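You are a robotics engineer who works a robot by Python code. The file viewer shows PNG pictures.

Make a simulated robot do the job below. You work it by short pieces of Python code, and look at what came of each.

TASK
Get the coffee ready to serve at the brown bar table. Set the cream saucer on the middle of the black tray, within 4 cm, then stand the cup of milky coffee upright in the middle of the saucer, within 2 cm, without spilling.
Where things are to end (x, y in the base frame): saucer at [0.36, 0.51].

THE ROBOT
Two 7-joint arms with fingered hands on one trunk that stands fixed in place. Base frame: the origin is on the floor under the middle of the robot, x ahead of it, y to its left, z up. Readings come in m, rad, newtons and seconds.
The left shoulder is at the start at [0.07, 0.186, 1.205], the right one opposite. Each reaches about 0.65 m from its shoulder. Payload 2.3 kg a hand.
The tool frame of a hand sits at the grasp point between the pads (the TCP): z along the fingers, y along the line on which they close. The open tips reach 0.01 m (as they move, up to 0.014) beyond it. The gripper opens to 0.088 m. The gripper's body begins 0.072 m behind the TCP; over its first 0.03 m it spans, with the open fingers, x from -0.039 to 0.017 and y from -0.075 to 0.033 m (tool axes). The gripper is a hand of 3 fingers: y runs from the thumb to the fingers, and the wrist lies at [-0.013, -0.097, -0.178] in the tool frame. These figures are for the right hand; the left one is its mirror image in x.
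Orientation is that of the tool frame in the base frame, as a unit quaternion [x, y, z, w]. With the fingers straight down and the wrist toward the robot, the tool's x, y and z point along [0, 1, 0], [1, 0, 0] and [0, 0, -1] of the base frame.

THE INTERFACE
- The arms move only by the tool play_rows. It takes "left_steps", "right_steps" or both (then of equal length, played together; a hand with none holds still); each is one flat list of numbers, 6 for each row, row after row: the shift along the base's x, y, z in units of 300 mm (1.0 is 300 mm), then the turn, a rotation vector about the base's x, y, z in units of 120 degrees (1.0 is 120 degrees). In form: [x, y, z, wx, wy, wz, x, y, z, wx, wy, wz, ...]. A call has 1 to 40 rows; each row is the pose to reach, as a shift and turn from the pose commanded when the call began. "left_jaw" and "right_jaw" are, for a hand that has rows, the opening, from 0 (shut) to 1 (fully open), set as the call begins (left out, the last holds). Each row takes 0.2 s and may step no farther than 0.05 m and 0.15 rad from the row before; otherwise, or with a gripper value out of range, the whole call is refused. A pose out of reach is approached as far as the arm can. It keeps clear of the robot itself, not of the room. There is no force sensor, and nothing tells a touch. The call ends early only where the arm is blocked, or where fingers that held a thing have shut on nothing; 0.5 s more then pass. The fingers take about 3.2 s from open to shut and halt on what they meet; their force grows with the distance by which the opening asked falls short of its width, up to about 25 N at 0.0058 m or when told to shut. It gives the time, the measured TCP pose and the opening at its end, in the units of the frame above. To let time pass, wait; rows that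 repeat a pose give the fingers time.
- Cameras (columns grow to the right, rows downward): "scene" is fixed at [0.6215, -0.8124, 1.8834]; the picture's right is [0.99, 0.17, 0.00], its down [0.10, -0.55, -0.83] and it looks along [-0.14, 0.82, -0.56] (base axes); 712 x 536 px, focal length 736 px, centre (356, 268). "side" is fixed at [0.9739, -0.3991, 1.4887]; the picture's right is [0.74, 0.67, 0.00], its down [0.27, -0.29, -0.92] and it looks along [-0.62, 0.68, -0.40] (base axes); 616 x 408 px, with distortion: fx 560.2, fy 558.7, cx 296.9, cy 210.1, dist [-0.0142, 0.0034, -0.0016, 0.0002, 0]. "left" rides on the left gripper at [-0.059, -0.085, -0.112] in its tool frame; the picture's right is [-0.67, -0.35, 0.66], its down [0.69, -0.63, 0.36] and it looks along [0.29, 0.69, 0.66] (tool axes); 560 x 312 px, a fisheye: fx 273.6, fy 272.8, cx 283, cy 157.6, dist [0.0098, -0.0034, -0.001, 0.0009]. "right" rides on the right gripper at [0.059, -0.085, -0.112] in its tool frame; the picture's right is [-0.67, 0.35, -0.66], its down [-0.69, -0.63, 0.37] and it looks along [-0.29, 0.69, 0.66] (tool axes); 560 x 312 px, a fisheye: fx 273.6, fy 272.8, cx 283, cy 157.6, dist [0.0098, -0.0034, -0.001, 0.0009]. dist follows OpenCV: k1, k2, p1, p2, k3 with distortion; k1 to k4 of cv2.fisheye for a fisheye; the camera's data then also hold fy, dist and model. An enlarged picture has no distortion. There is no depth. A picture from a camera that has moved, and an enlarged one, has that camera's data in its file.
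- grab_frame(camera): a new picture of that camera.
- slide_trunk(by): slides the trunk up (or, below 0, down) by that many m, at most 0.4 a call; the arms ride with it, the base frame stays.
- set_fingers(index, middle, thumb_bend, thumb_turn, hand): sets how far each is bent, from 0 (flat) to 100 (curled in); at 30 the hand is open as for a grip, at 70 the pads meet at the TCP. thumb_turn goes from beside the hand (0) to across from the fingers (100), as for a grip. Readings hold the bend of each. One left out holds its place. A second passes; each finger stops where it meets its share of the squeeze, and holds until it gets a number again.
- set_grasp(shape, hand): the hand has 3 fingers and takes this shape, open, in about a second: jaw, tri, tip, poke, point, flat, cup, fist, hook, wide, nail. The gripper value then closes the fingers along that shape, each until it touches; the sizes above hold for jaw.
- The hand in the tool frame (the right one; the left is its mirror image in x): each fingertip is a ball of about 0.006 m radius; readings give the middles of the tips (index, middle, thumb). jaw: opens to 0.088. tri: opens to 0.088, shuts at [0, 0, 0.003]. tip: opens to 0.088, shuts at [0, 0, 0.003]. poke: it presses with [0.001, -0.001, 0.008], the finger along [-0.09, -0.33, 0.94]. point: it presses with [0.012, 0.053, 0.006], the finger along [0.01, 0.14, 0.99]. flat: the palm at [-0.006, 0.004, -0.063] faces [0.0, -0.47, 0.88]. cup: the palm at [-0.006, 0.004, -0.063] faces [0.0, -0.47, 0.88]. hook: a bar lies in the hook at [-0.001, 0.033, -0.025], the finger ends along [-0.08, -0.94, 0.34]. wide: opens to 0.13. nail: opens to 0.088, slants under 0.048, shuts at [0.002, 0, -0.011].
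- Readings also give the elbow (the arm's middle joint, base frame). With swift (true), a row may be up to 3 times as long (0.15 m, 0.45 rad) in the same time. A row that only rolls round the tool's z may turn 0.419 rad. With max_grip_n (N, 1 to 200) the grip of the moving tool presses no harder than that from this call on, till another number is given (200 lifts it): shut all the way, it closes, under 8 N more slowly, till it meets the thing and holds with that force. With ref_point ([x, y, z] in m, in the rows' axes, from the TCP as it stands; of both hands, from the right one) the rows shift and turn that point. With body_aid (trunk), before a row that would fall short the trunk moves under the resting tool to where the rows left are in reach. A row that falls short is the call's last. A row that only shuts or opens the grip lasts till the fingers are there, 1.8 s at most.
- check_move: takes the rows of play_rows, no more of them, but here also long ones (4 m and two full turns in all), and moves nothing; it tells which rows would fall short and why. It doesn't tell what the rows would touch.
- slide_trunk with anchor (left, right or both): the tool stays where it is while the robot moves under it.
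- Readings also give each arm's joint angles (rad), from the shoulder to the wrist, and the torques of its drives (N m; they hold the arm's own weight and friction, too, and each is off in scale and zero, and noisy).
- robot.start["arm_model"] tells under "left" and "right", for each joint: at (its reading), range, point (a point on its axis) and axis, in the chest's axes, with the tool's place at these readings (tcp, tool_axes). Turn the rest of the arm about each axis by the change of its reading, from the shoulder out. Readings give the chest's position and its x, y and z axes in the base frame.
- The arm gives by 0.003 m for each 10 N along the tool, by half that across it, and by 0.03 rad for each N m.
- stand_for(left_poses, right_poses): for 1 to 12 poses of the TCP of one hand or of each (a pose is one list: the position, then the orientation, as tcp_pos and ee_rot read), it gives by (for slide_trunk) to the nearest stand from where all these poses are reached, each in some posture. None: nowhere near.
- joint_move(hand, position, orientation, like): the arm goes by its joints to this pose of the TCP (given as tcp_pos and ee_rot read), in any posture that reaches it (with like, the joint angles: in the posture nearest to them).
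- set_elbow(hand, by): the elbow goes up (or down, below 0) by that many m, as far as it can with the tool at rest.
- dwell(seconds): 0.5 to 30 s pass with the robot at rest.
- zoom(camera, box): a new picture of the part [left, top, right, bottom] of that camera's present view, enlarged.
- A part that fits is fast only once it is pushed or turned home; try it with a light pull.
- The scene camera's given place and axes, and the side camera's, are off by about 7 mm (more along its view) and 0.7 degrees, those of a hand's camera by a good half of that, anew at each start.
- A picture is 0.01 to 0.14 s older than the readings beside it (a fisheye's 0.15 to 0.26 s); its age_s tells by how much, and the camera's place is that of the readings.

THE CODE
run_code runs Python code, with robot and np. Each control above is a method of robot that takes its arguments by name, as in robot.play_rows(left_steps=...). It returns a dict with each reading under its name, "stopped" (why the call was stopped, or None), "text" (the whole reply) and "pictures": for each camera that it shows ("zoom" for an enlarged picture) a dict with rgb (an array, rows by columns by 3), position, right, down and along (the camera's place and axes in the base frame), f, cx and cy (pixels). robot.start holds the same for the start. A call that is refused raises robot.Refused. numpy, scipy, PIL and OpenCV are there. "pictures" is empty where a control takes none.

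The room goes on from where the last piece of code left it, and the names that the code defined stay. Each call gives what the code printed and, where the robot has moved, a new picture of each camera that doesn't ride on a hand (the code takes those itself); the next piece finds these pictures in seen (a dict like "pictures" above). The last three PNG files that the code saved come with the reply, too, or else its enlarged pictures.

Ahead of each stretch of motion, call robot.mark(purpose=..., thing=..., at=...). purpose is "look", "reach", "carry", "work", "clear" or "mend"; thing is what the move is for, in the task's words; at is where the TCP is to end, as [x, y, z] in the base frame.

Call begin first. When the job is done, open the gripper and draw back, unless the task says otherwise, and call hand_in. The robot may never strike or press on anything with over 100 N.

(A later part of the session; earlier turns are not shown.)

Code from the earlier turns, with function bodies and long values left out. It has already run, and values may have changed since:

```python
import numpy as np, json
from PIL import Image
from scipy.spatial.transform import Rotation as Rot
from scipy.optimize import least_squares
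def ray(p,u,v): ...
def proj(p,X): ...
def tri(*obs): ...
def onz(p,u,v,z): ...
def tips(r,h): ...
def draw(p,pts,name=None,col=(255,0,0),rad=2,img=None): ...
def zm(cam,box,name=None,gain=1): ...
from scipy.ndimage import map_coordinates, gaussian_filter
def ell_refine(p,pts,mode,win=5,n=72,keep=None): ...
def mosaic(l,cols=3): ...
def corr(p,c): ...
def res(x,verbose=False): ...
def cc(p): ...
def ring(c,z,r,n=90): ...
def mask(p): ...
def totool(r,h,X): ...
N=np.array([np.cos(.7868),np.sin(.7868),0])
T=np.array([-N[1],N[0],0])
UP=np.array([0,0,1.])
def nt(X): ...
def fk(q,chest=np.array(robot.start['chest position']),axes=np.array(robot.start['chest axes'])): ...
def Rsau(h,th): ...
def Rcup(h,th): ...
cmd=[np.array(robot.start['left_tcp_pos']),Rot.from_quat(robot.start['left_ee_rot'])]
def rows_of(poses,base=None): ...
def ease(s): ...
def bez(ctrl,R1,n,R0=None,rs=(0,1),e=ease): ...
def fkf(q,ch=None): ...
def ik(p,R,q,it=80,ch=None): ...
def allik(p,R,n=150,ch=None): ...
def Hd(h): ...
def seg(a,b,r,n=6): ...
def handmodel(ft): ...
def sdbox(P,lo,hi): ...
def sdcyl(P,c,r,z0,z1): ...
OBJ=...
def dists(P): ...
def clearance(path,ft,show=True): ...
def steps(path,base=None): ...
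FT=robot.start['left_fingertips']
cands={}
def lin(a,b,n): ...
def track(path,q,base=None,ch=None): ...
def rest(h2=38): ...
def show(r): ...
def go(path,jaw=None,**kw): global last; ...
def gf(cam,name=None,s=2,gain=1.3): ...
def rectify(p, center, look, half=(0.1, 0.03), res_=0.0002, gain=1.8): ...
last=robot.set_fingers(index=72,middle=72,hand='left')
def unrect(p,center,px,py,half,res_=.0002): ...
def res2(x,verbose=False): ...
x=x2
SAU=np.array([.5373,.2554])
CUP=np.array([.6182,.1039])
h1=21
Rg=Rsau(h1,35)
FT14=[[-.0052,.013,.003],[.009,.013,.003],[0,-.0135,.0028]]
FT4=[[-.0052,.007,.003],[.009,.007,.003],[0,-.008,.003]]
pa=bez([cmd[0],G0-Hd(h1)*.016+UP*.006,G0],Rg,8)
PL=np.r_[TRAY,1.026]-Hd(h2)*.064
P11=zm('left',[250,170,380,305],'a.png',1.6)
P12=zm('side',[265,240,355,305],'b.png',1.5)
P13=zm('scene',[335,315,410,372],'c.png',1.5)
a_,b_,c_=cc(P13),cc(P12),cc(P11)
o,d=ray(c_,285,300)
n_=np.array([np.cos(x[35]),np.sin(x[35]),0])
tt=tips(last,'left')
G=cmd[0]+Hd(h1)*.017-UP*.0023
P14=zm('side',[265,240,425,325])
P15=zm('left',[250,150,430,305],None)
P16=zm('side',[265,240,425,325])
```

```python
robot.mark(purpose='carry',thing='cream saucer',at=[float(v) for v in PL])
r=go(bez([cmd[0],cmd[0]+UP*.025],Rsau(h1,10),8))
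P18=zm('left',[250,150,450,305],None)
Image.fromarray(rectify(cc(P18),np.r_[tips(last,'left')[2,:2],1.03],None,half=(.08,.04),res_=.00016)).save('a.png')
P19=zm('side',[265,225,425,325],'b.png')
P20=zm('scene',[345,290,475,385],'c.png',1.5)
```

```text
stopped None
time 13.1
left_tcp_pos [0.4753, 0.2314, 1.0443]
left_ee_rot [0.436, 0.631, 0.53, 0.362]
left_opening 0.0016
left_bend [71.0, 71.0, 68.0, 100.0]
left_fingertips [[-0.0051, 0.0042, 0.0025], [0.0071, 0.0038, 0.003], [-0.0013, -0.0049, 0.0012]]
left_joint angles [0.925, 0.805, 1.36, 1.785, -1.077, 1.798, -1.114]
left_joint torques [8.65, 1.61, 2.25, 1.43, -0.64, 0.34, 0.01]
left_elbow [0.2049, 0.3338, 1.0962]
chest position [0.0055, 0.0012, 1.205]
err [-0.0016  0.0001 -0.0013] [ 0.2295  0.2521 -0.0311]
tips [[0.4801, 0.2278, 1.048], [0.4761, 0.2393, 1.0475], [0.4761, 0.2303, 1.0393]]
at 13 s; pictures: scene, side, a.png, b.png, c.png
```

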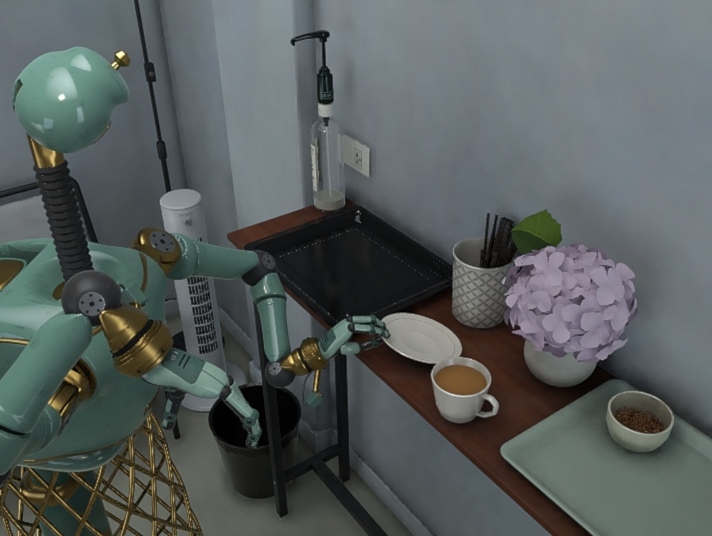

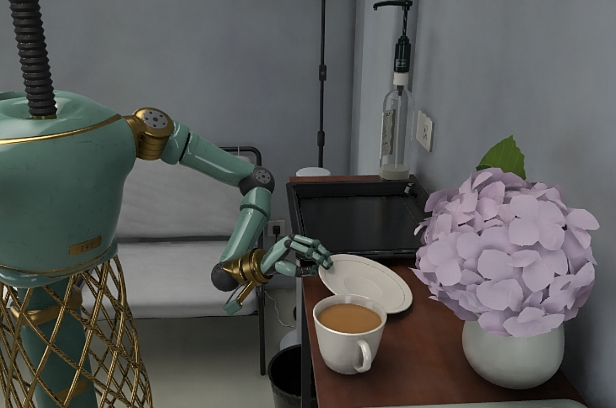

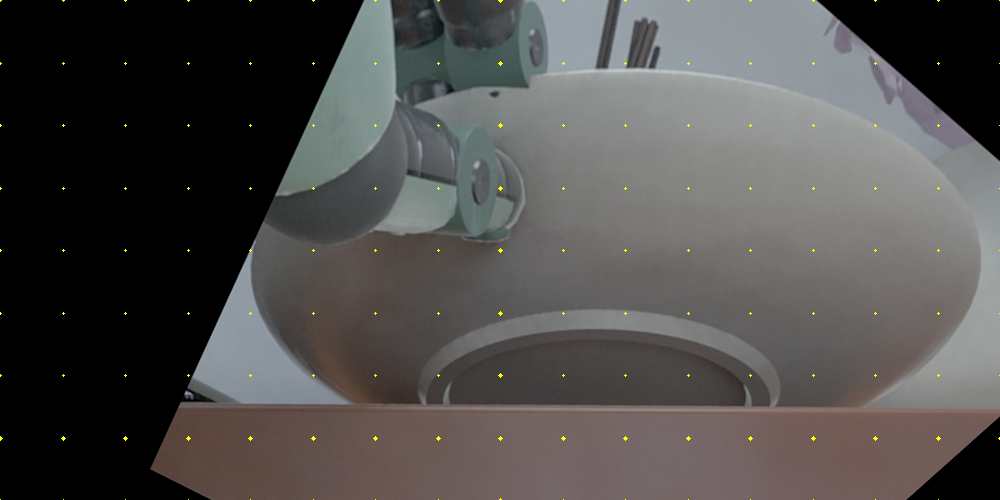

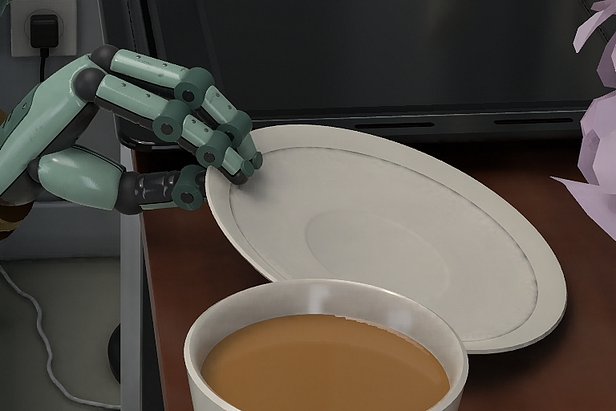

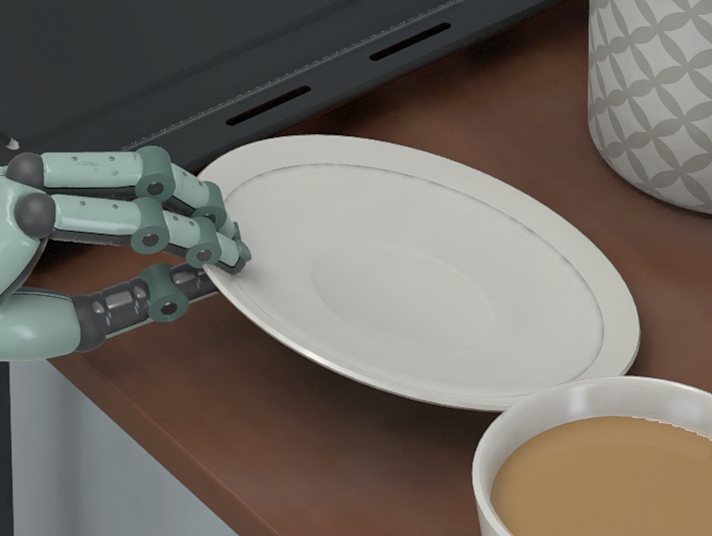

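```python
PROF=np.array([(0.0,0.0),(0.040,0.0),(0.041,0.002),(0.057,0.0055),(0.066,0.010),(0.0797,0.019)])
def circ3(s,r,dz,n=72):
    R=Rot.from_rotvec([s[3],s[4],0]);return s[:3]+R.apply(ring((0,0),dz,r,n))
def fit_disc(pics,s,specs,wins=(25,12,6,3),name=None):
    s=np.array(s,float);qs=[cc(p) for p in pics];gs=[gaussian_filter(p['rgb'][...,2].astype(float),0.9) for p in pics]
    for win in wins:
        obs=[]
        for q,g in zip(qs,gs):
            for r_,dz,mode,thr in specs:
                if mode=='dark' and win>6: continue
                uv=proj(q,circ3(s,r_,dz));tg=np.roll(uv,-1,0)-np.roll(uv,1,0);nn=np.stack([tg[:,1],-tg[:,0]],1);nn/=np.linalg.norm(nn,axis=1)[:,None]
                if ((uv-uv.mean(0))*nn).sum()<0: nn=-nn
                ss=np.linspace(-win,win,4*win+1);idx=[];P=[]
                for i in range(len(uv)):
                    pp=uv[i]+ss[:,None]*nn[i]
                    if pp.min()<1 or pp[:,0].max()>g.shape[1]-2 or pp[:,1].max()>g.shape[0]-2: continue
                    v=map_coordinates(g,[pp[:,1],pp[:,0]],order=1)
                    if mode=='drop': sc_=-np.gradient(v)*2
                    else:
                        if v.min()<80: continue
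                        sc_=-(v-np.linspace(v[0],v[-1],len(v)))
                    j=sc_.argmax()
                    if sc_[j]>thr and 0<j<len(ss)-1: idx.append(i);P.append(pp[j])
                if idx: obs.append((q,r_,dz,np.array(idx),np.array(P),nn[idx]))
        f=lambda s:np.concatenate([((proj(q,circ3(s,r_,dz))[i]-P)*n_).sum(1) for q,r_,dz,i,P,n_ in obs])
        o=least_squares(f,s,loss='cauchy',f_scale=max(1,win/4),x_scale=[.001]*3+[.01]*2);s=o.x
    print('fit n',len(o.fun),'med',np.median(np.abs(o.fun)).round(2))
    if name: Image.fromarray(mosaic([draw(q,np.vstack([circ3(s,a[0],a[1]) for a in specs]),rad=1) for q in qs],2)).save(name)
    return s
SSP=[(.0797,.020,'drop',15),(.0675,.016,'dark',4)]
def sau_report(s,r):
    R=Rot.from_rotvec([s[3],s[4],0]);nrm=R.apply(UP)
    low=min(circ3(s,a,b)[:,2].min() for a,b in PROF)
    print('foot centre',s[:3],'tilt',np.degrees(np.hypot(s[3],s[4])).round(1),'toward',np.degrees(np.arctan2(nrm[1],nrm[0])).round(0),'lowest',round(low,4))
    L=R.inv().apply(tips(r,'left')-s[:3]);print('tips r,z in saucer',np.c_[np.hypot(L[:,0],L[:,1]),L[:,2]].round(4).tolist())
    print('centre in tool',totool(r,'left',s[:3]),'normal in tool',Rot.from_quat(r['left_ee_rot']).inv().apply(nrm))
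ax=np.cross(UP,Hd(h1))*np.radians(16)
s1=fit_disc([P19,P20],[.535,.254,1.011,ax[0],ax[1]],SSP,name='a.png');sau_report(s1,last)
```

```text
fit n 207 med 0.34
foot centre [0.5336 0.2537 1.0104] tilt 16.3 toward 31.0 lowest 0.9992
tips r,z in saucer [[0.0676, 0.0194], [0.0671, 0.0197], [0.0677, 0.0104]]
centre in tool [-0.0002 -0.0223  0.0675] normal in tool [0.0544 0.9932 0.1034]
at 13 s; pictures: a.png
```

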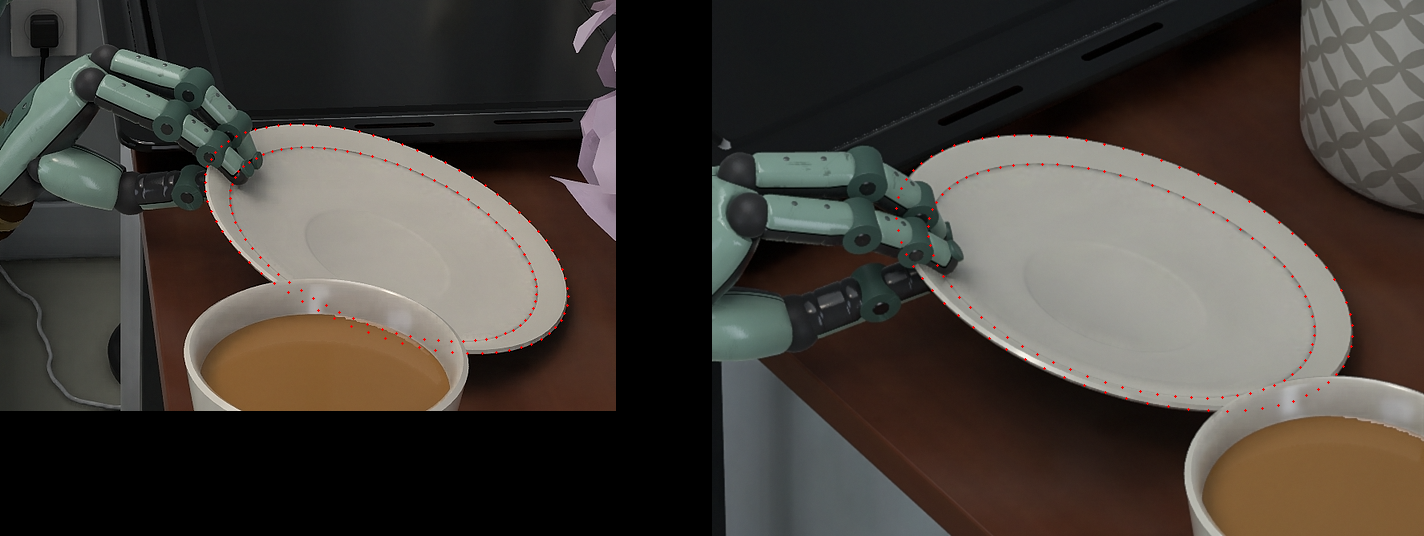

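```python
p_=bez([cmd[0],cmd[0]+UP*.016],Rsau(h1,0),6)
print(robot.check_move(left_steps=rows_of(p_))['text'].split('\n')[0])
r=go(p_)
P18=zm('left',[250,150,450,305],None)
P19=zm('side',[265,215,425,320],'b.png')
P20=zm('scene',[345,283,475,380],'c.png',1.5)
s2=fit_disc([P19,P20],s1+[0,0,.016,0,0],SSP,wins=(40,25,12,6,3),name='a.png');sau_report(s2,last)
```

```text
every row is in reach
stopped None
time 14.8
left_tcp_pos [0.4766, 0.2327, 1.0596]
left_ee_rot [0.399, 0.582, 0.583, 0.401]
left_opening 0.0016
left_bend [71.0, 71.0, 68.0, 100.0]
left_fingertips [[-0.0051, 0.0042, 0.0025], [0.0071, 0.0038, 0.003], [-0.0013, -0.0049, 0.0012]]
left_joint angles [0.929, 0.749, 1.335, 1.641, -1.203, 1.868, -1.052]
left_joint torques [8.51, 1.27, 1.97, 1.2, -0.6, 0.42, 0.03]
left_elbow [0.2161, 0.3237, 1.0929]
chest position [0.0055, 0.0011, 1.205]
err [-0.0003  0.0014 -0.002 ] [-0.025  -0.1796  0.0456]
tips [[0.4808, 0.2288, 1.0638], [0.4768, 0.2404, 1.0634], [0.4782, 0.2319, 1.0547]]
fit n 237 med 0.43
foot centre [0.5393 0.2551 1.0388] tilt 6.4 toward 49.0 lowest 1.0344
tips r,z in saucer [[0.0664, 0.0183], [0.0662, 0.0186], [0.0666, 0.0093]]
centre in tool [-0.0016 -0.021   0.0665] normal in tool [0.0513 0.9935 0.1015]
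at 15 s; pictures: scene, side, b.png, c.png, a.png
```

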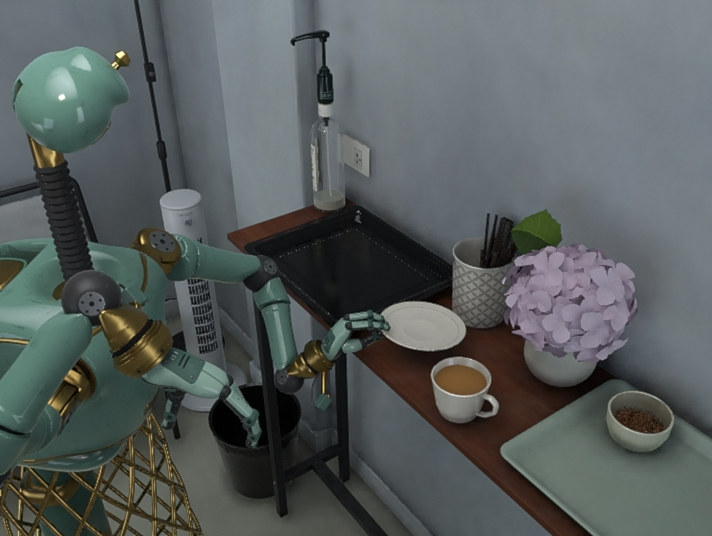

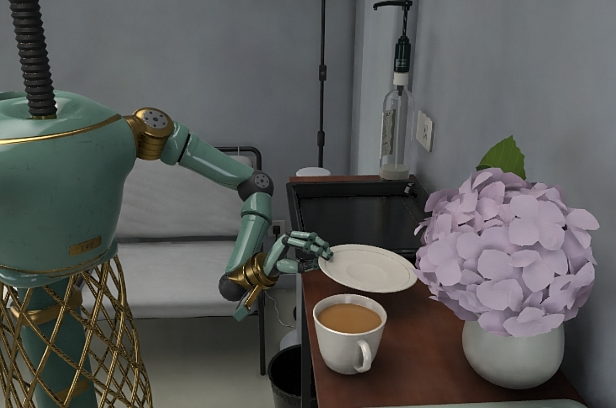

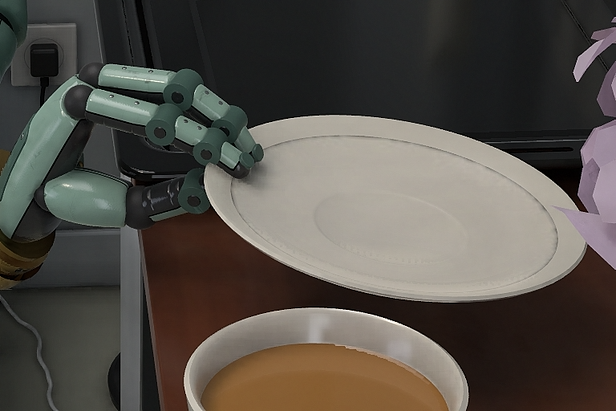

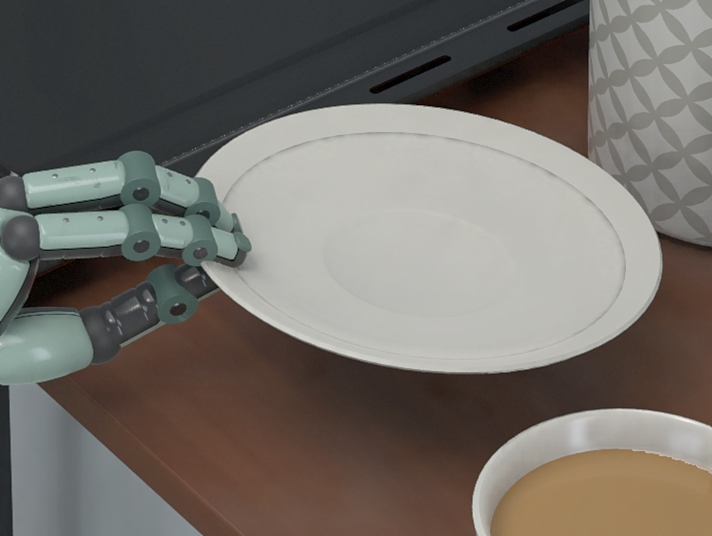

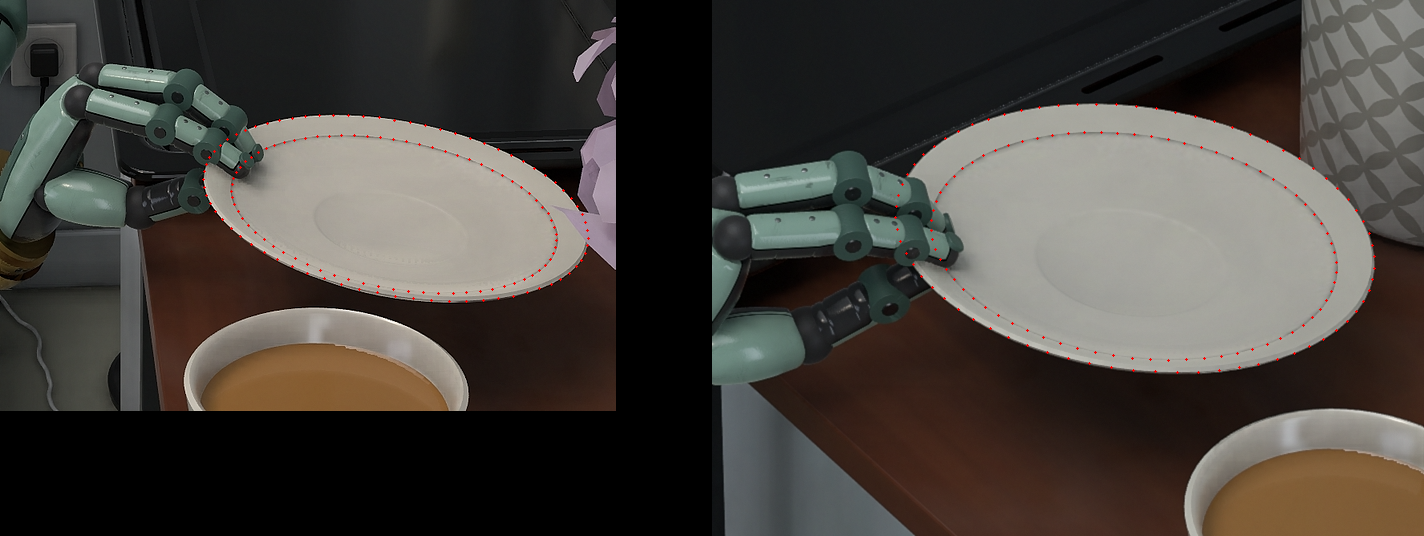

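```python
Rh=Rot.from_quat(last['left_ee_rot']);SL=np.vstack([totool(last,'left',circ3(s2,a,b,24)) for a,b in PROF[1:]])
def loadclear(path,L):
    best={}
    for j,(p,R) in enumerate(path):
        for k,d in dists(p+R.apply(L)).items():
            if k not in best or d.min()<best[k][0]: best[k]=(round(float(d.min()),4),j)
    print('load',{k:v for k,v in best.items() if v[0]<.08})
h2=38;TRAY=np.array([.363,.509]);bias=np.array([-.0015,.001,0])
PL=np.r_[TRAY,1.026]-Hd(h2)*.068-bias
A1=np.r_[PL[:2],1.064]
pc=bez([cmd[0],cmd[0]+UP*.04+T*.03,A1+UP*.06-N*.02-T*.02,A1],Rsau(h2,17),18,rs=(0.1,1))
pd=bez([A1,PL],Rsau(h2,35),9,R0=Rsau(h2,17))
print(steps(pc+pd),robot.check_move(left_steps=rows_of(pc+pd))['text'].split('\n')[0])
clearance(pc,FT4);loadclear(pc,SL);clearance(pd,FT4)
Q,em=track(pc+pd,np.array(last['left_joint angles']));print(Q.round(2)[::3],em)
print(np.array([p for p,R in pc]).round(3).tolist())
```

```text
(np.float64(0.0325), 0.052) every row is in reach
{'table': (0.0333, 0, [-0.007, -0.018, -0.048]), 'tray': (0.0204, 17, [0.024, -0.05, -0.115]), 'saucer': (0.0214, 0, [-0.003, -0.013, -0.021])}
load {'table': (0.0063, 17), 'tray': (0.037, 6), 'saucer': (0.0161, 0), 'cup': (0.0424, 0), 'pot': (0.0331, 5), 'flowers': (0.0595, 0)}
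{'table': (0.0102, 8, [0.0, -0.008, 0.003]), 'tray': (0.0127, 8, [-0.01, -0.022, -0.069])}
[[ 0.93  0.75  1.34  1.64 -1.19  1.86 -1.05]
 [ 0.95  0.85  1.33  1.78 -1.19  1.86 -1.1 ]
 [ 0.95  1.12  1.31  2.05 -1.19  1.88 -1.11]
 [ 0.91  1.49  1.26  2.23 -1.17  1.85 -0.94]
 [ 0.86  1.72  1.21  2.2  -1.13  1.79 -0.71]
 [ 0.84  1.73  1.17  2.12 -1.07  1.77 -0.62]
 [ 0.84  1.72  1.17  2.11 -1.04  1.77 -0.61]
 [ 0.84  1.76  1.18  2.16 -0.98  1.65 -0.62]
 [ 0.84  1.81  1.22  2.2  -0.89  1.5  -0.64]] 0.00015474194686457323
[[0.476, 0.232, 1.063], [0.474, 0.234, 1.066], [0.47, 0.239, 1.07], [0.463, 0.247, 1.076], [0.453, 0.259, 1.082], [0.44, 0.275, 1.088], [0.424, 0.296, 1.093], [0.405, 0.32, 1.098], [0.386, 0.346, 1.1], [0.367, 0.372, 1.101], [0.35, 0.397, 1.099], [0.335, 0.418, 1.095], [0.325, 0.436, 1.09], [0.317, 0.449, 1.083], [0.313, 0.457, 1.076], [0.311, 0.463, 1.07], [0.311, 0.465, 1.066], [0.311, 0.466, 1.064]]
at 15 s; pictures: scene, side
```

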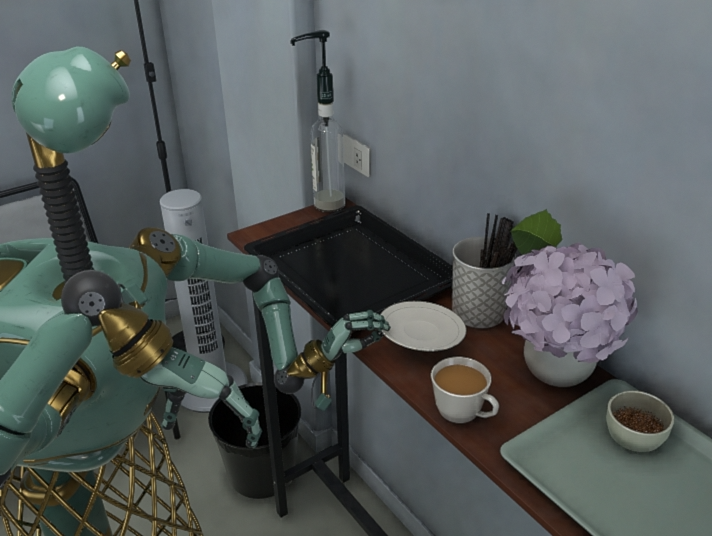

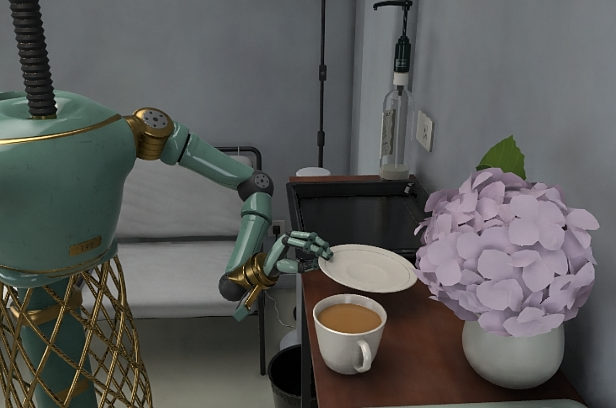

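```python
A1=np.r_[PL[:2],1.064]+Hd(h2)*.011
pc=bez([cmd[0],cmd[0]+UP*.04+T*.03,A1+UP*.055-N*.025-T*.02,A1],Rsau(h2,15),18,rs=(0.1,1))
clearance(pc,FT4);loadclear(pc,SL)
robot.mark(purpose='carry',thing='cream saucer',at=[float(v) for v in PL])
r=go(pc)
def guess(r,cl,nl):
    Rh=Rot.from_quat(r['left_ee_rot']);n_=Rh.apply(nl);a=np.cross(UP,n_);a*=np.arcsin(np.linalg.norm(a))/np.linalg.norm(a)
    return np.r_[r['left_tcp_pos']+Rh.apply(cl),a[:2]]
P19=zm('side',[265,160,425,265],'b.png',1.4)
P20=zm('scene',[255,205,405,315],'c.png',1.5)
s3=fit_disc([P19,P20],guess(last,[-.0016,-.021,.0665],[.0513,.9935,.1015]),SSP);sau_report(s3,last)
```

```text
{'table': (0.0231, 17, [0.013, -0.081, -0.108]), 'tray': (0.0082, 17, [0.028, -0.078, -0.111]), 'saucer': (0.0214, 0, [-0.003, -0.013, -0.021])}
load {'table': (0.0102, 17), 'tray': (0.0367, 6), 'saucer': (0.0161, 0), 'cup': (0.0424, 0), 'pot': (0.0319, 5), 'flowers': (0.0595, 0)}
stopped None
time 18.9
left_tcp_pos [0.3172, 0.4726, 1.0653]
left_ee_rot [0.349, 0.718, 0.542, 0.262]
left_opening 0.0006
left_bend [71.0, 71.0, 68.0, 100.0]
left_fingertips [[-0.0051, 0.0042, 0.0025], [0.0116, 0.0029, 0.0022], [-0.0003, -0.0064, 0.0004]]
left_joint angles [0.82, 1.688, 1.201, 2.049, -1.03, 1.77, -0.586]
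left_joint torques [0.53, 3.38, 0.22, 0.45, 0.04, 0.19, 0.01]
left_elbow [0.0601, 0.4156, 1.2035]
chest position [0.0033, -0.0015, 1.2061]
err [-0.0024 -0.0003  0.0013] [-0.4996  0.8301  0.2448]
tips [[0.3232, 0.4708, 1.0686], [0.3123, 0.4835, 1.0675], [0.3163, 0.4715, 1.059]]
fit n 155 med 0.71
foot centre [0.3639 0.5047 1.0273] tilt 23.3 toward 52.0 lowest 1.0098
tips r,z in saucer [[0.0649, 0.0175], [0.0665, 0.0177], [0.0658, 0.0072]]
centre in tool [-0.0038 -0.021   0.0648] normal in tool [0.0943 0.9886 0.1172]
at 19 s; pictures: scene, side, b.png, c.png
```

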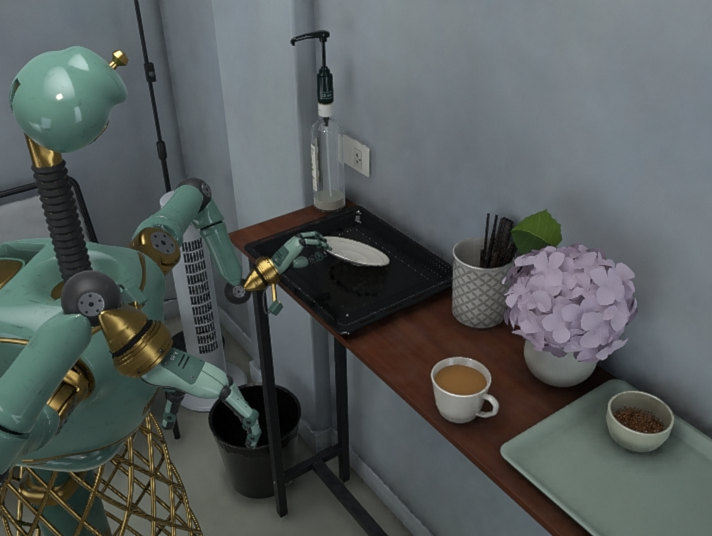

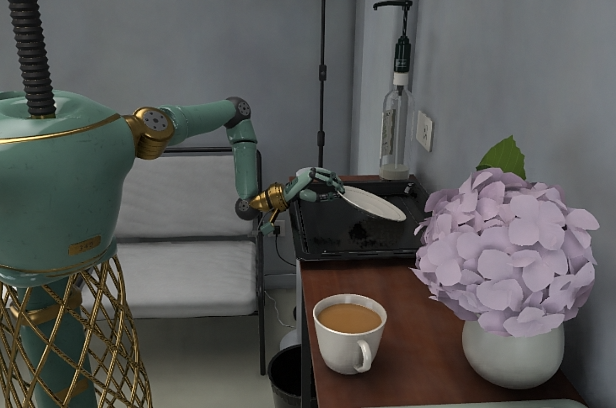

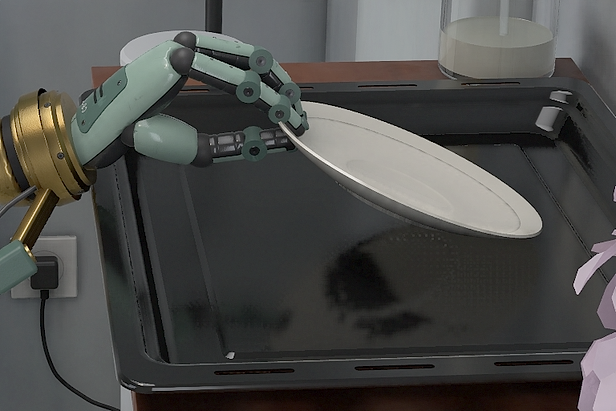

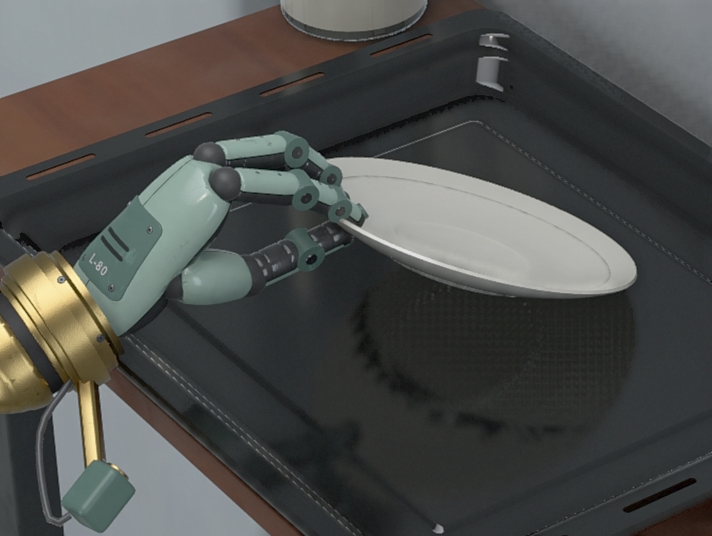

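```python
PL2=np.r_[PL[:2]+[.0,.004],1.0225]
pd=bez([cmd[0],PL2],Rsau(h2,35),10,rs=(0.05,1))
b=clearance(pd,FT4)
assert b['tray'][0]>0.005
r=go(pd)
P19=zm('side',[265,160,425,265],'b.png',1.4)
P20=zm('scene',[255,205,405,315],'c.png',1.5)
s4=fit_disc([P19,P20],[.362,.508,1.006,-.04,.05],SSP);sau_report(s4,last)
P18=zm('left',[250,150,450,305],None)
Image.fromarray(rectify(cc(P18),np.r_[tips(last,'left')[2,:2],1.02],None,half=(.08,.04),res_=.00016)).save('a.png')
```

```text
{'table': (0.0067, 9, [0.0, -0.008, 0.003]), 'tray': (0.0086, 0, [0.028, -0.078, -0.111])}
stopped None
time 21.3
left_tcp_pos [0.3086, 0.4719, 1.0226]
left_ee_rot [0.388, 0.797, 0.416, 0.202]
left_opening 0.0014
left_bend [72.0, 72.0, 68.0, 100.0]
left_fingertips [[-0.0055, 0.0006, 0.0017], [0.0087, 0.0023, 0.001], [0.0014, -0.008, 0.0023]]
left_joint angles [0.826, 1.817, 1.229, 2.182, -0.867, 1.464, -0.621]
left_joint torques [0.73, 4.26, 1.12, 0.67, -0.34, 0.47, 0.05]
left_elbow [0.0396, 0.4135, 1.222]
chest position [0.0033, 0.0006, 1.2056]
err [-0.0023  0.0018  0.0001] [ 0.1004 -0.0512  0.1087]
tips [[0.3134, 0.4686, 1.0221], [0.3049, 0.4801, 1.0239], [0.3056, 0.4713, 1.0147]]
fit n 219 med 0.04
foot centre [0.3637 0.5114 1.0032] tilt 1.5 toward 10.0 lowest 1.0022
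tips r,z in saucer [[0.0665, 0.0174], [0.0672, 0.019], [0.0709, 0.0098]]
centre in tool [-0.0029  0.0229  0.0667] normal in tool [-0.0115  0.8332 -0.5528]
at 21 s; pictures: scene, side, b.png, c.png, a.png
```

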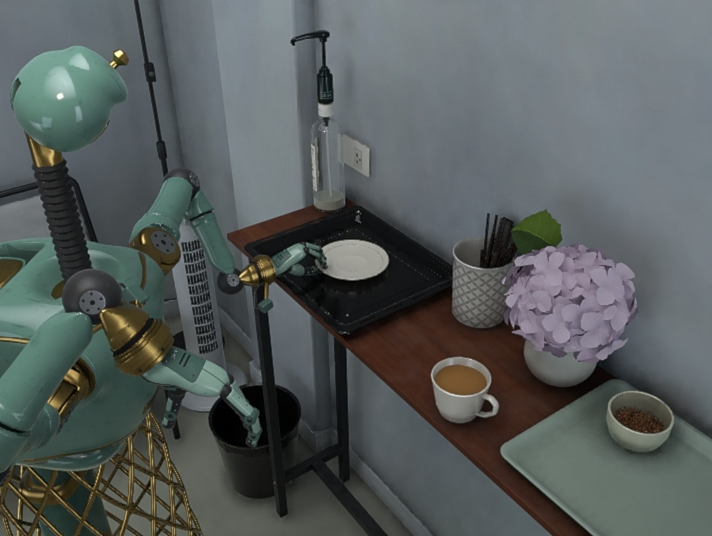

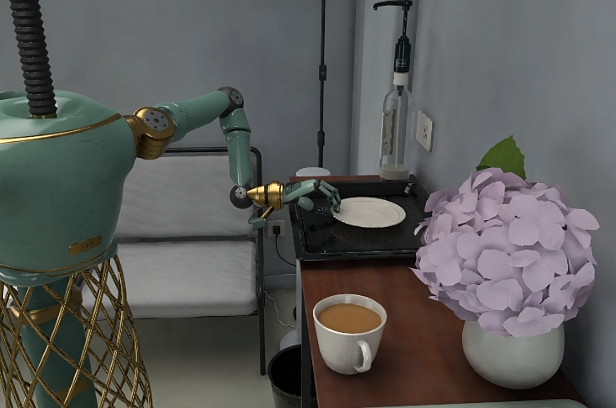

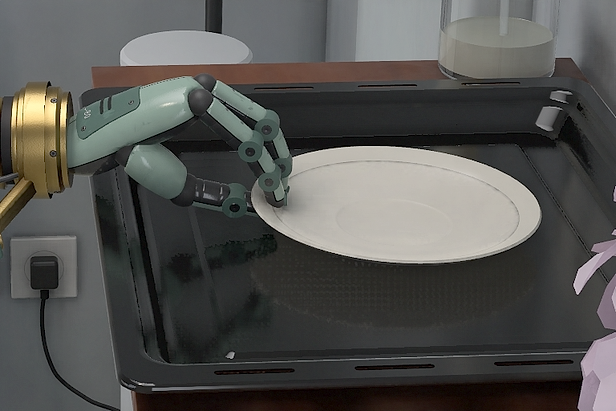

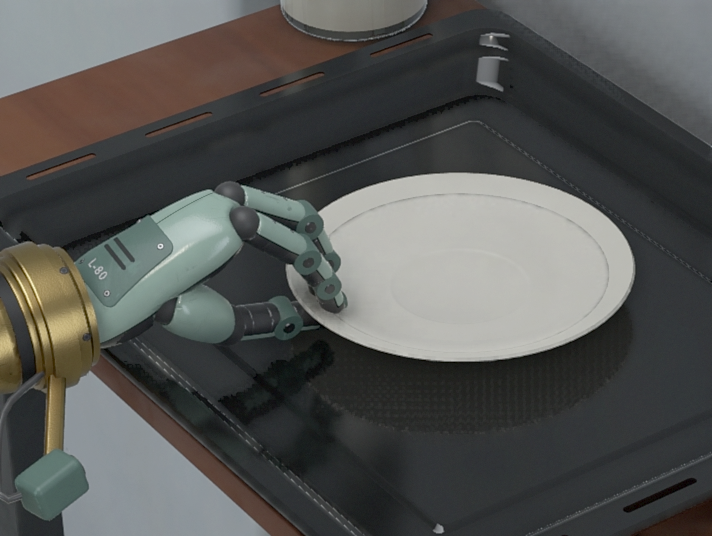

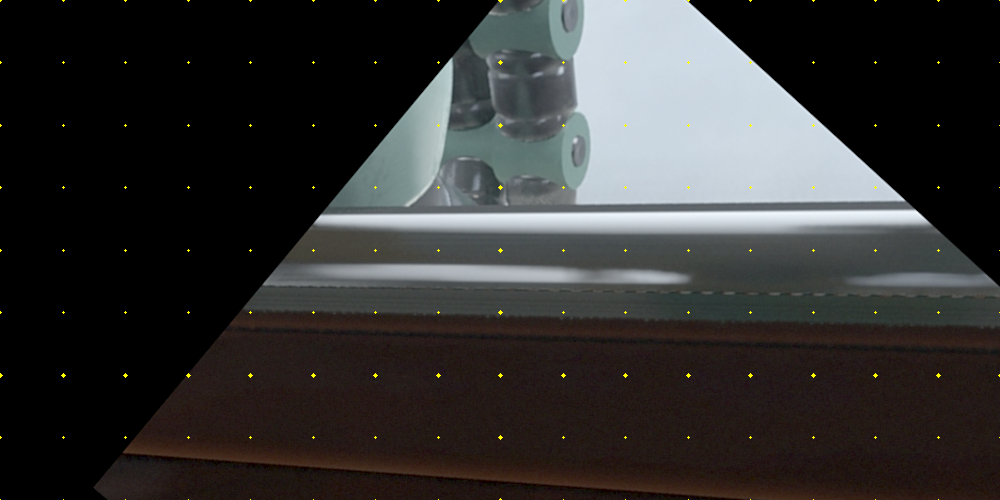

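```python
H2=Hd(h2);p0=cmd[0].copy()
pr=bez([p0,p0-H2*.022+UP*.007,p0-H2*.022+UP*.02,p0-H2*.03+UP*.055-T*.01],Rsau(h2-3,37),8)
clearance(pr,FT14)
for p,R in pr:
    t=p+R.apply(FT14[2])+[-.0023,.0018,0];print(round(np.hypot(*(t[:2]-s4[:2])),4),round(t[2],4),end=' | ')
hc=-15;pit=12;Rk=Rcup(hc,pit)
GC=np.r_[CUP,1.053]-Rk.apply([0,-.001,-.003])-bias
PC=GC-Rk.apply([0,0,.07])
pt=bez([pr[-1][0],pr[-1][0]+UP*.04-T*.08,PC-Hd(hc)*.07+UP*.03+[0,.02,0],PC],Rk,18,R0=pr[-1][1],rs=(0,.95))
FTW=[[-.005,.071,-.011],[.009,.072,-.011],[0,-.072,-.011]]
print(steps(pt,pr[-1]));OBJ['saucer']=(s4[:2],.08,1.0,1.023);clearance(pt,FT);clearance(pt[-1:],FTW)
hp=10;Rq=Rcup(hp,pit);GP=np.r_[s4[:2],1.062]
seq=pr+pt+[(GC,Rk)]+lin((GC+UP*.04,Rk),(GP+UP*.04,Rq),6)+[(GP,Rq),(GP-Hd(hp)*.09+UP*.05,Rq)]
print(robot.check_move(left_steps=rows_of(seq))['text'].split('\n')[0])
clearance(seq[26:],FTW)
Q,em=track(seq,np.array(last['left_joint angles']));print(Q.round(2)[::2],em)
```

```text
{'table': (0.0033, 0, [0.0, -0.014, 0.003]), 'tray': (0.0094, 0, [-0.009, -0.022, -0.062])}
0.076 1.0108 | 0.0821 1.0136 | 0.0886 1.0188 | 0.0935 1.0269 | 0.097 1.0378 | 0.0996 1.0501 | 0.1017 1.0606 | 0.1026 1.065 | (np.float64(0.0424), 0.127)
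{'table': (0.0305, 0, [-0.0, -0.05, 0.001]), 'tray': (0.0182, 0, [-0.0, -0.05, 0.001]), 'saucer': (0.0415, 0, [-0.0, -0.05, 0.001]), 'cup': (0.0236, 17, [-0.005, 0.048, 0.002])}
{'table': (0.0472, 0, [0.022, 0.018, -0.08]), 'cup': (0.0478, 0, [-0.005, 0.071, -0.011])}
left hand would fall short: row 12, 13, 14, 15, 16, 17, 18, 19, 20, 21, 22, 23, 24, 25 (row 12: joint 4 at its end (1 is at the shoulder); short by 0.02 m and 0.087 rad; another posture of the arm reaches the last pose; with body_aid the robot looks for a place from which the rows are in reach)
{'table': (0.0315, 0, [0.022, 0.018, -0.08]), 'tray': (0.0156, 7, [0.043, -0.058, -0.126]), 'saucer': (0.0194, 7, [0.022, 0.018, -0.08]), 'cup': (0.0016, 0, [-0.007, 0.047, -0.04]), 'pot': (0.0751, 2, [-0.005, 0.071, -0.011]), 'flowers': (0.0361, 0, [-0.005, 0.071, -0.011])}
[[ 0.82  1.83  1.23  2.2  -0.87  1.46 -0.63]
 [ 0.81  1.89  1.23  2.27 -0.9   1.45 -0.63]
 [ 0.8   1.99  1.27  2.36 -0.9   1.39 -0.66]
 [ 0.8   2.1   1.35  2.45 -0.86  1.31 -0.7 ]
 [ 0.81  2.12  1.37  2.47 -0.83  1.29 -0.7 ]
 [ 0.84  2.11  1.43  2.51 -0.74  1.27 -0.69]
 [ 0.91  2.01  1.53  2.51 -0.54  1.32 -0.72]
 [ 1.    1.71  1.62  2.51 -0.33  1.54 -0.75]
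 [ 1.06  1.26  1.69  2.51 -0.23  1.78 -0.69]
 [ 1.06  0.89  1.74  2.28 -0.23  1.84 -0.54]
 [ 1.04  0.64  1.77  2.01 -0.27  1.76 -0.37]
 [ 1.02  0.5   1.79  1.8  -0.31  1.65 -0.23]
 [ 1.02  0.44  1.8   1.69 -0.33  1.58 -0.16]
 [ 1.1   0.18  1.8   1.1  -0.32  1.27 -0.09]
 [ 1.01  0.8   1.91  1.92 -0.22  1.59 -0.17]
 [ 0.83  1.42  1.95  2.23 -0.15  1.47  0.07]
 [ 0.74  1.93  1.79  2.14 -0.23  1.09  0.49]
 [ 0.69  2.28  1.52  2.41 -0.52  1.12  0.8 ]] 0.052253600694232044
at 21 s; pictures: scene, side
```

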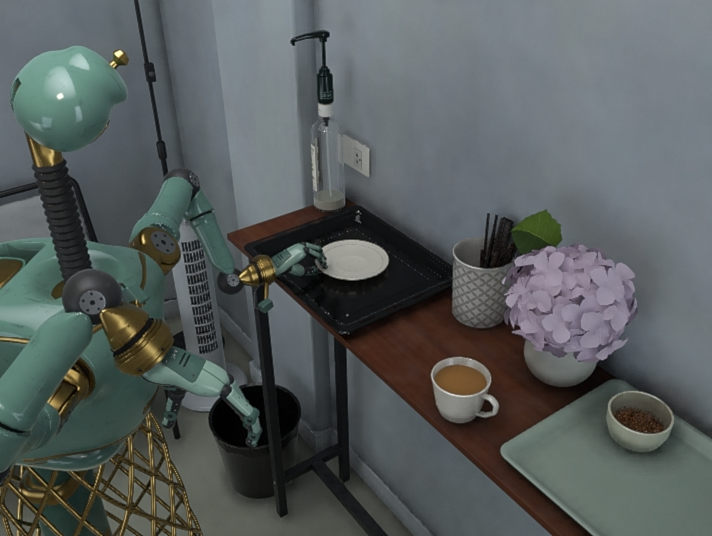

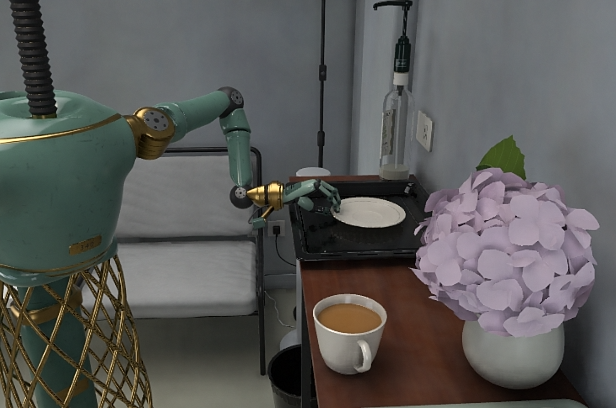

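```python
pr=bez([p0,p0-H2*.022+UP*.007,p0-H2*.022+UP*.015,p0-H2*.018+UP*.042-T*.012],Rsau(h2-3,34),7)
for p,R in pr:
    t=p+R.apply(FT14[2])+[-.0023,.0018,0];print(round(np.hypot(*(t[:2]-s4[:2])),4),round(t[2],4),end=' | ')
clearance(pr,FT14)
GC=np.r_[CUP,1.053]-Rk.apply([0,-.002,-.001])-bias
PC=GC-Rk.apply([0,0,.065])
for a,b in ((.08,.06),(.1,.08),(.12,.08)):
    pt=bez([pr[-1][0],pr[-1][0]+UP*.035+[a,-.03,0],PC+[-.035,b+.04,.02],PC],Rk,18,R0=pr[-1][1],rs=(0,.95))
    print(steps(pt,pr[-1]));clearance(pt[3:],FT)
    seq=pr+pt+[(GC,Rk)]+lin((GC+UP*.04,Rk),(GP+UP*.04,Rq),6)+[(GP,Rq),(GP-Hd(hp)*.09+UP*.05,Rq)]
    print(robot.check_move(left_steps=rows_of(seq))['text'].split('\n')[0])
    Q,em=track(seq,np.array(last['left_joint angles']));print(Q[:25,3].max(),em)
    cands[a]=pt
```

```text
0.0767 1.011 | 0.0838 1.0142 | 0.0899 1.0196 | 0.0925 1.0276 | 0.0921 1.0378 | 0.0906 1.0474 | 0.0899 1.0517 | {'table': (0.0035, 0, [0.0, -0.014, 0.003]), 'tray': (0.0084, 1, [-0.008, -0.021, -0.055]), 'saucer': (-0.0106, 0, [0.0, -0.014, 0.003])}
(np.float64(0.0412), 0.128)
{'table': (0.0279, 0, [-0.0, -0.05, 0.001]), 'tray': (0.0258, 4, [-0.0, -0.05, 0.001]), 'saucer': (0.0282, 0, [-0.0, -0.05, 0.001]), 'cup': (0.0219, 14, [-0.005, 0.048, 0.002])}
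every row is in reach
2.4309191761498554 0.00017707813858611302
(np.float64(0.0396), 0.128)
{'table': (0.0279, 0, [-0.0, -0.05, 0.001]), 'tray': (0.0258, 4, [-0.0, -0.05, 0.001]), 'saucer': (0.0255, 0, [-0.0, -0.05, 0.001]), 'cup': (0.0219, 14, [-0.005, 0.048, 0.002])}
every row is in reach
2.3963510292945553 0.0001727065556813929
(np.float64(0.0388), 0.128)
{'table': (0.0279, 0, [-0.0, -0.05, 0.001]), 'tray': (0.0258, 4, [-0.0, -0.05, 0.001]), 'saucer': (0.0237, 0, [-0.0, -0.05, 0.001]), 'cup': (0.0219, 14, [-0.005, 0.048, 0.002])}
every row is in reach
2.3773012479174485 0.0001727065556813929
at 21 s; pictures: scene, side
```

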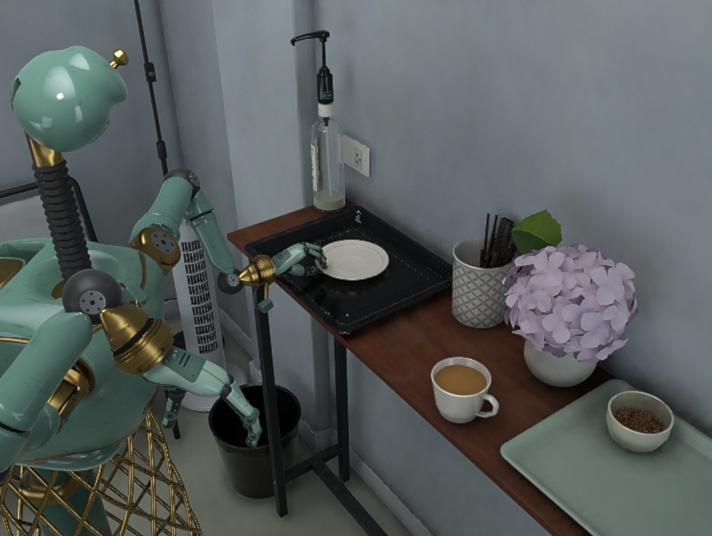

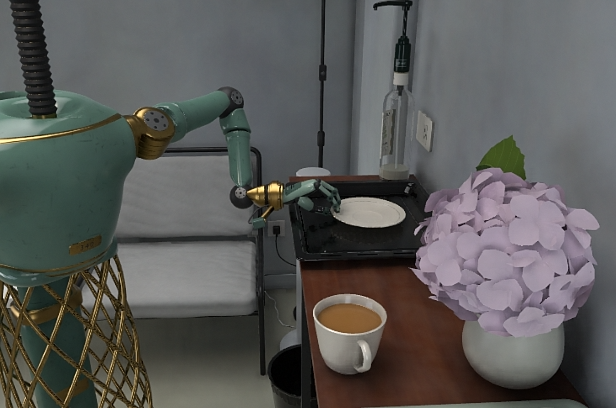

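```python
robot.mark(purpose='clear',thing='cream saucer',at=[float(v) for v in pr[-1][0]])
r=go([(cmd[0],cmd[1])],jaw=0.16)
assert r['left_opening']>0.010
r=go(pr)
P19=zm('side',[265,160,425,265],'b.png',1.4)
P20=zm('scene',[255,205,405,315],'c.png',1.5)
s5=fit_disc([P19,P20],s4,SSP);sau_report(s5,last)
```

```text
stopped None
time 23.2
left_tcp_pos [0.3078, 0.4693, 1.0213]
left_ee_rot [0.387, 0.797, 0.417, 0.201]
left_opening 0.0129
left_bend [64.0, 63.0, 64.0, 100.0]
left_fingertips [[-0.0049, 0.014, 0.0033], [0.0086, 0.0126, 0.003], [0.0002, -0.0139, 0.0033]]
left_joint angles [0.826, 1.812, 1.227, 2.187, -0.867, 1.471, -0.628]
left_joint torques [1.52, 3.21, 1.13, 0.66, -0.23, 0.35, 0.03]
left_elbow [0.0406, 0.4137, 1.222]
chest position [0.0029, 0.0003, 1.2056]
err [-0.0031 -0.0008 -0.0012] [ 0.2131 -0.052   0.2709]
tips [[0.3193, 0.4721, 1.0309], [0.3101, 0.482, 1.03], [0.3036, 0.4662, 1.008]]
stopped None
time 25.0
left_tcp_pos [0.3034, 0.45, 1.0643]
left_ee_rot [0.405, 0.784, 0.418, 0.217]
left_opening 0.0128
left_bend [64.0, 63.0, 65.0, 100.0]
left_fingertips [[-0.0049, 0.014, 0.0033], [0.0092, 0.0126, 0.0039], [-0.0005, -0.0138, 0.0022]]
left_joint angles [0.778, 1.986, 1.335, 2.375, -0.895, 1.41, -0.674]
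left_joint torques [0.98, 3.83, 1.15, 0.32, -0.34, 0.41, 0.09]
left_elbow [0.0177, 0.4034, 1.2546]
chest position [0.0028, 0.0003, 1.2051]
err [-0.0018 -0.0006 -0.0002] [ 0.0248 -0.202   0.3088]
tips [[0.3148, 0.4521, 1.0741], [0.3064, 0.4634, 1.0726], [0.2989, 0.4462, 1.0516]]
fit n 245 med 0.09
foot centre [0.3633 0.5115 1.0023] tilt 0.3 toward -41.0 lowest 1.0021
tips r,z in saucer [[0.0767, 0.0718], [0.0745, 0.0702], [0.0917, 0.0493]]
centre in tool [ 0.0157 -0.0045  0.1046] normal in tool [-0.007   0.8315 -0.5555]
at 25 s; pictures: scene, side, b.png, c.png
```

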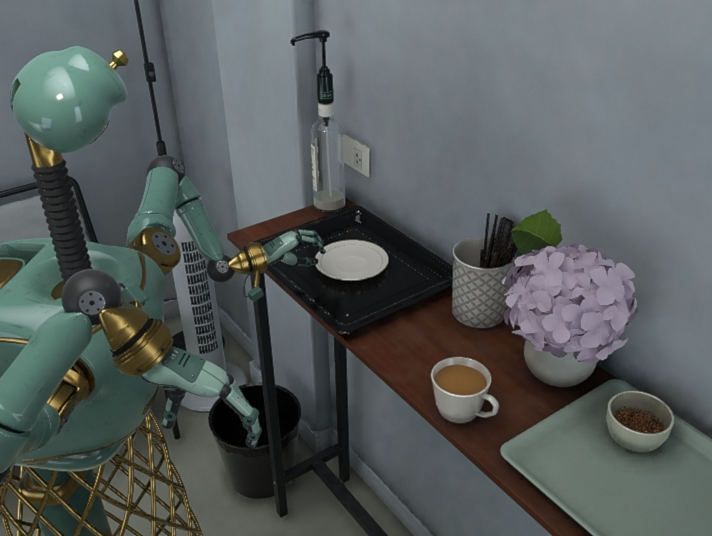

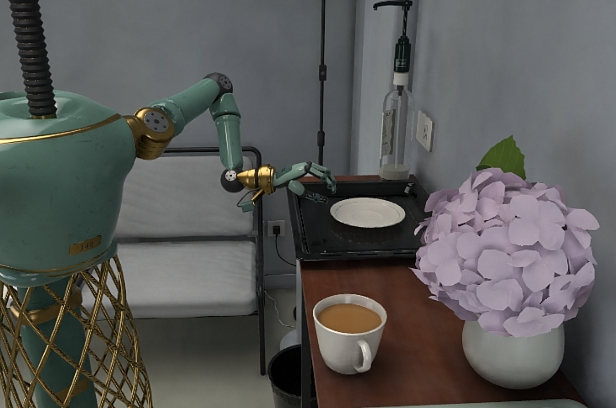

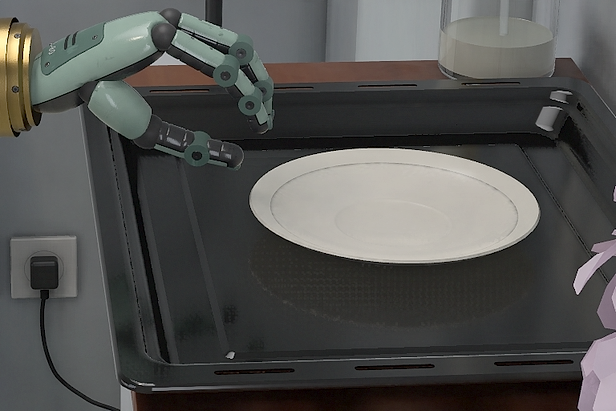

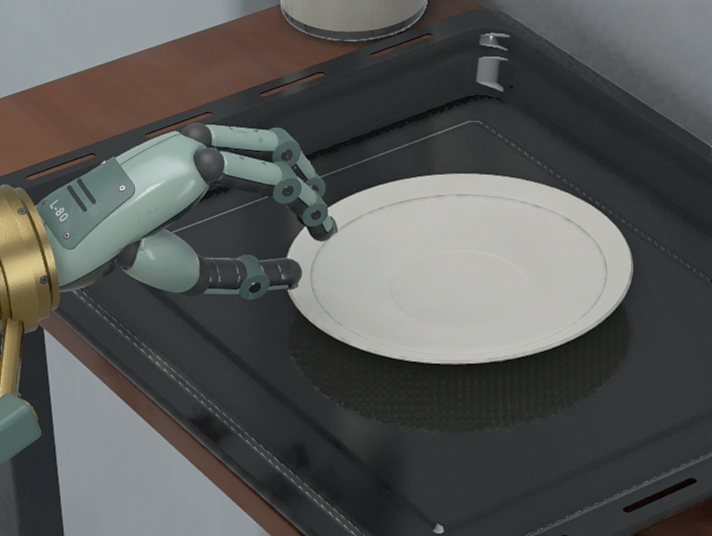

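```python
robot.mark(purpose='reach',thing='cup of milky coffee',at=[float(v) for v in GC])
r=go(cands[.1],jaw=1.0)
assert not r['stopped']
last=robot.set_grasp(shape='wide',hand='left');show(last)
P21=gf('left','a.png')
P22=zm('side',[225,230,405,385],'b.png',1.3)
P23=zm('scene',[350,310,510,430],'c.png',1.3)
```

```text
stopped None
time 29.6
left_tcp_pos [0.5567, 0.1213, 1.0661]
left_ee_rot [0.103, 0.772, -0.079, 0.622]
left_opening 0.0822
left_bend [30.0, 30.0, 34.0, 97.0]
left_fingertips [[-0.0052, 0.0484, 0.0015], [0.0099, 0.0501, 0.0036], [0.0, -0.0507, 0.0009]]
left_joint angles [1.03, 0.44, 1.785, 1.686, -0.321, 1.587, -0.15]
left_joint torques [8.51, 0.02, 1.84, 1.11, -0.46, -0.02, -0.01]
left_elbow [0.26, 0.2628, 1.0969]
chest position [0.0047, -0.0017, 1.2052]
err [-0.003   0.0003 -0.0002] [0.4259 0.2272 0.086 ]
tips [[0.5716, 0.1674, 1.0712], [0.571, 0.1694, 1.056], [0.5445, 0.0721, 1.0656]]
stopped None
time 30.5
left_tcp_pos [0.5568, 0.1212, 1.0661]
left_ee_rot [0.103, 0.772, -0.079, 0.622]
left_opening 0.1206
left_bend [13.0, 16.0, 0.0, 100.0]
left_fingertips [[-0.0049, 0.0675, -0.0082], [0.0103, 0.0695, -0.0105], [0.0011, -0.0702, -0.0128]]
left_joint angles [1.03, 0.44, 1.785, 1.684, -0.321, 1.588, -0.15]
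left_joint torques [8.97, 0.01, 1.84, 1.17, -0.47, 0.01, -0.03]
left_elbow [0.26, 0.2628, 1.0969]
chest position [0.0047, -0.0016, 1.2052]
err [-0.0029  0.0002 -0.0002] [0.4259 0.2272 0.086 ]
tips [[0.5674, 0.1882, 1.0731], [0.5627, 0.1916, 1.0587], [0.5264, 0.0566, 1.0673]]
at 31 s; pictures: scene, side, a.png, b.png, c.png
```

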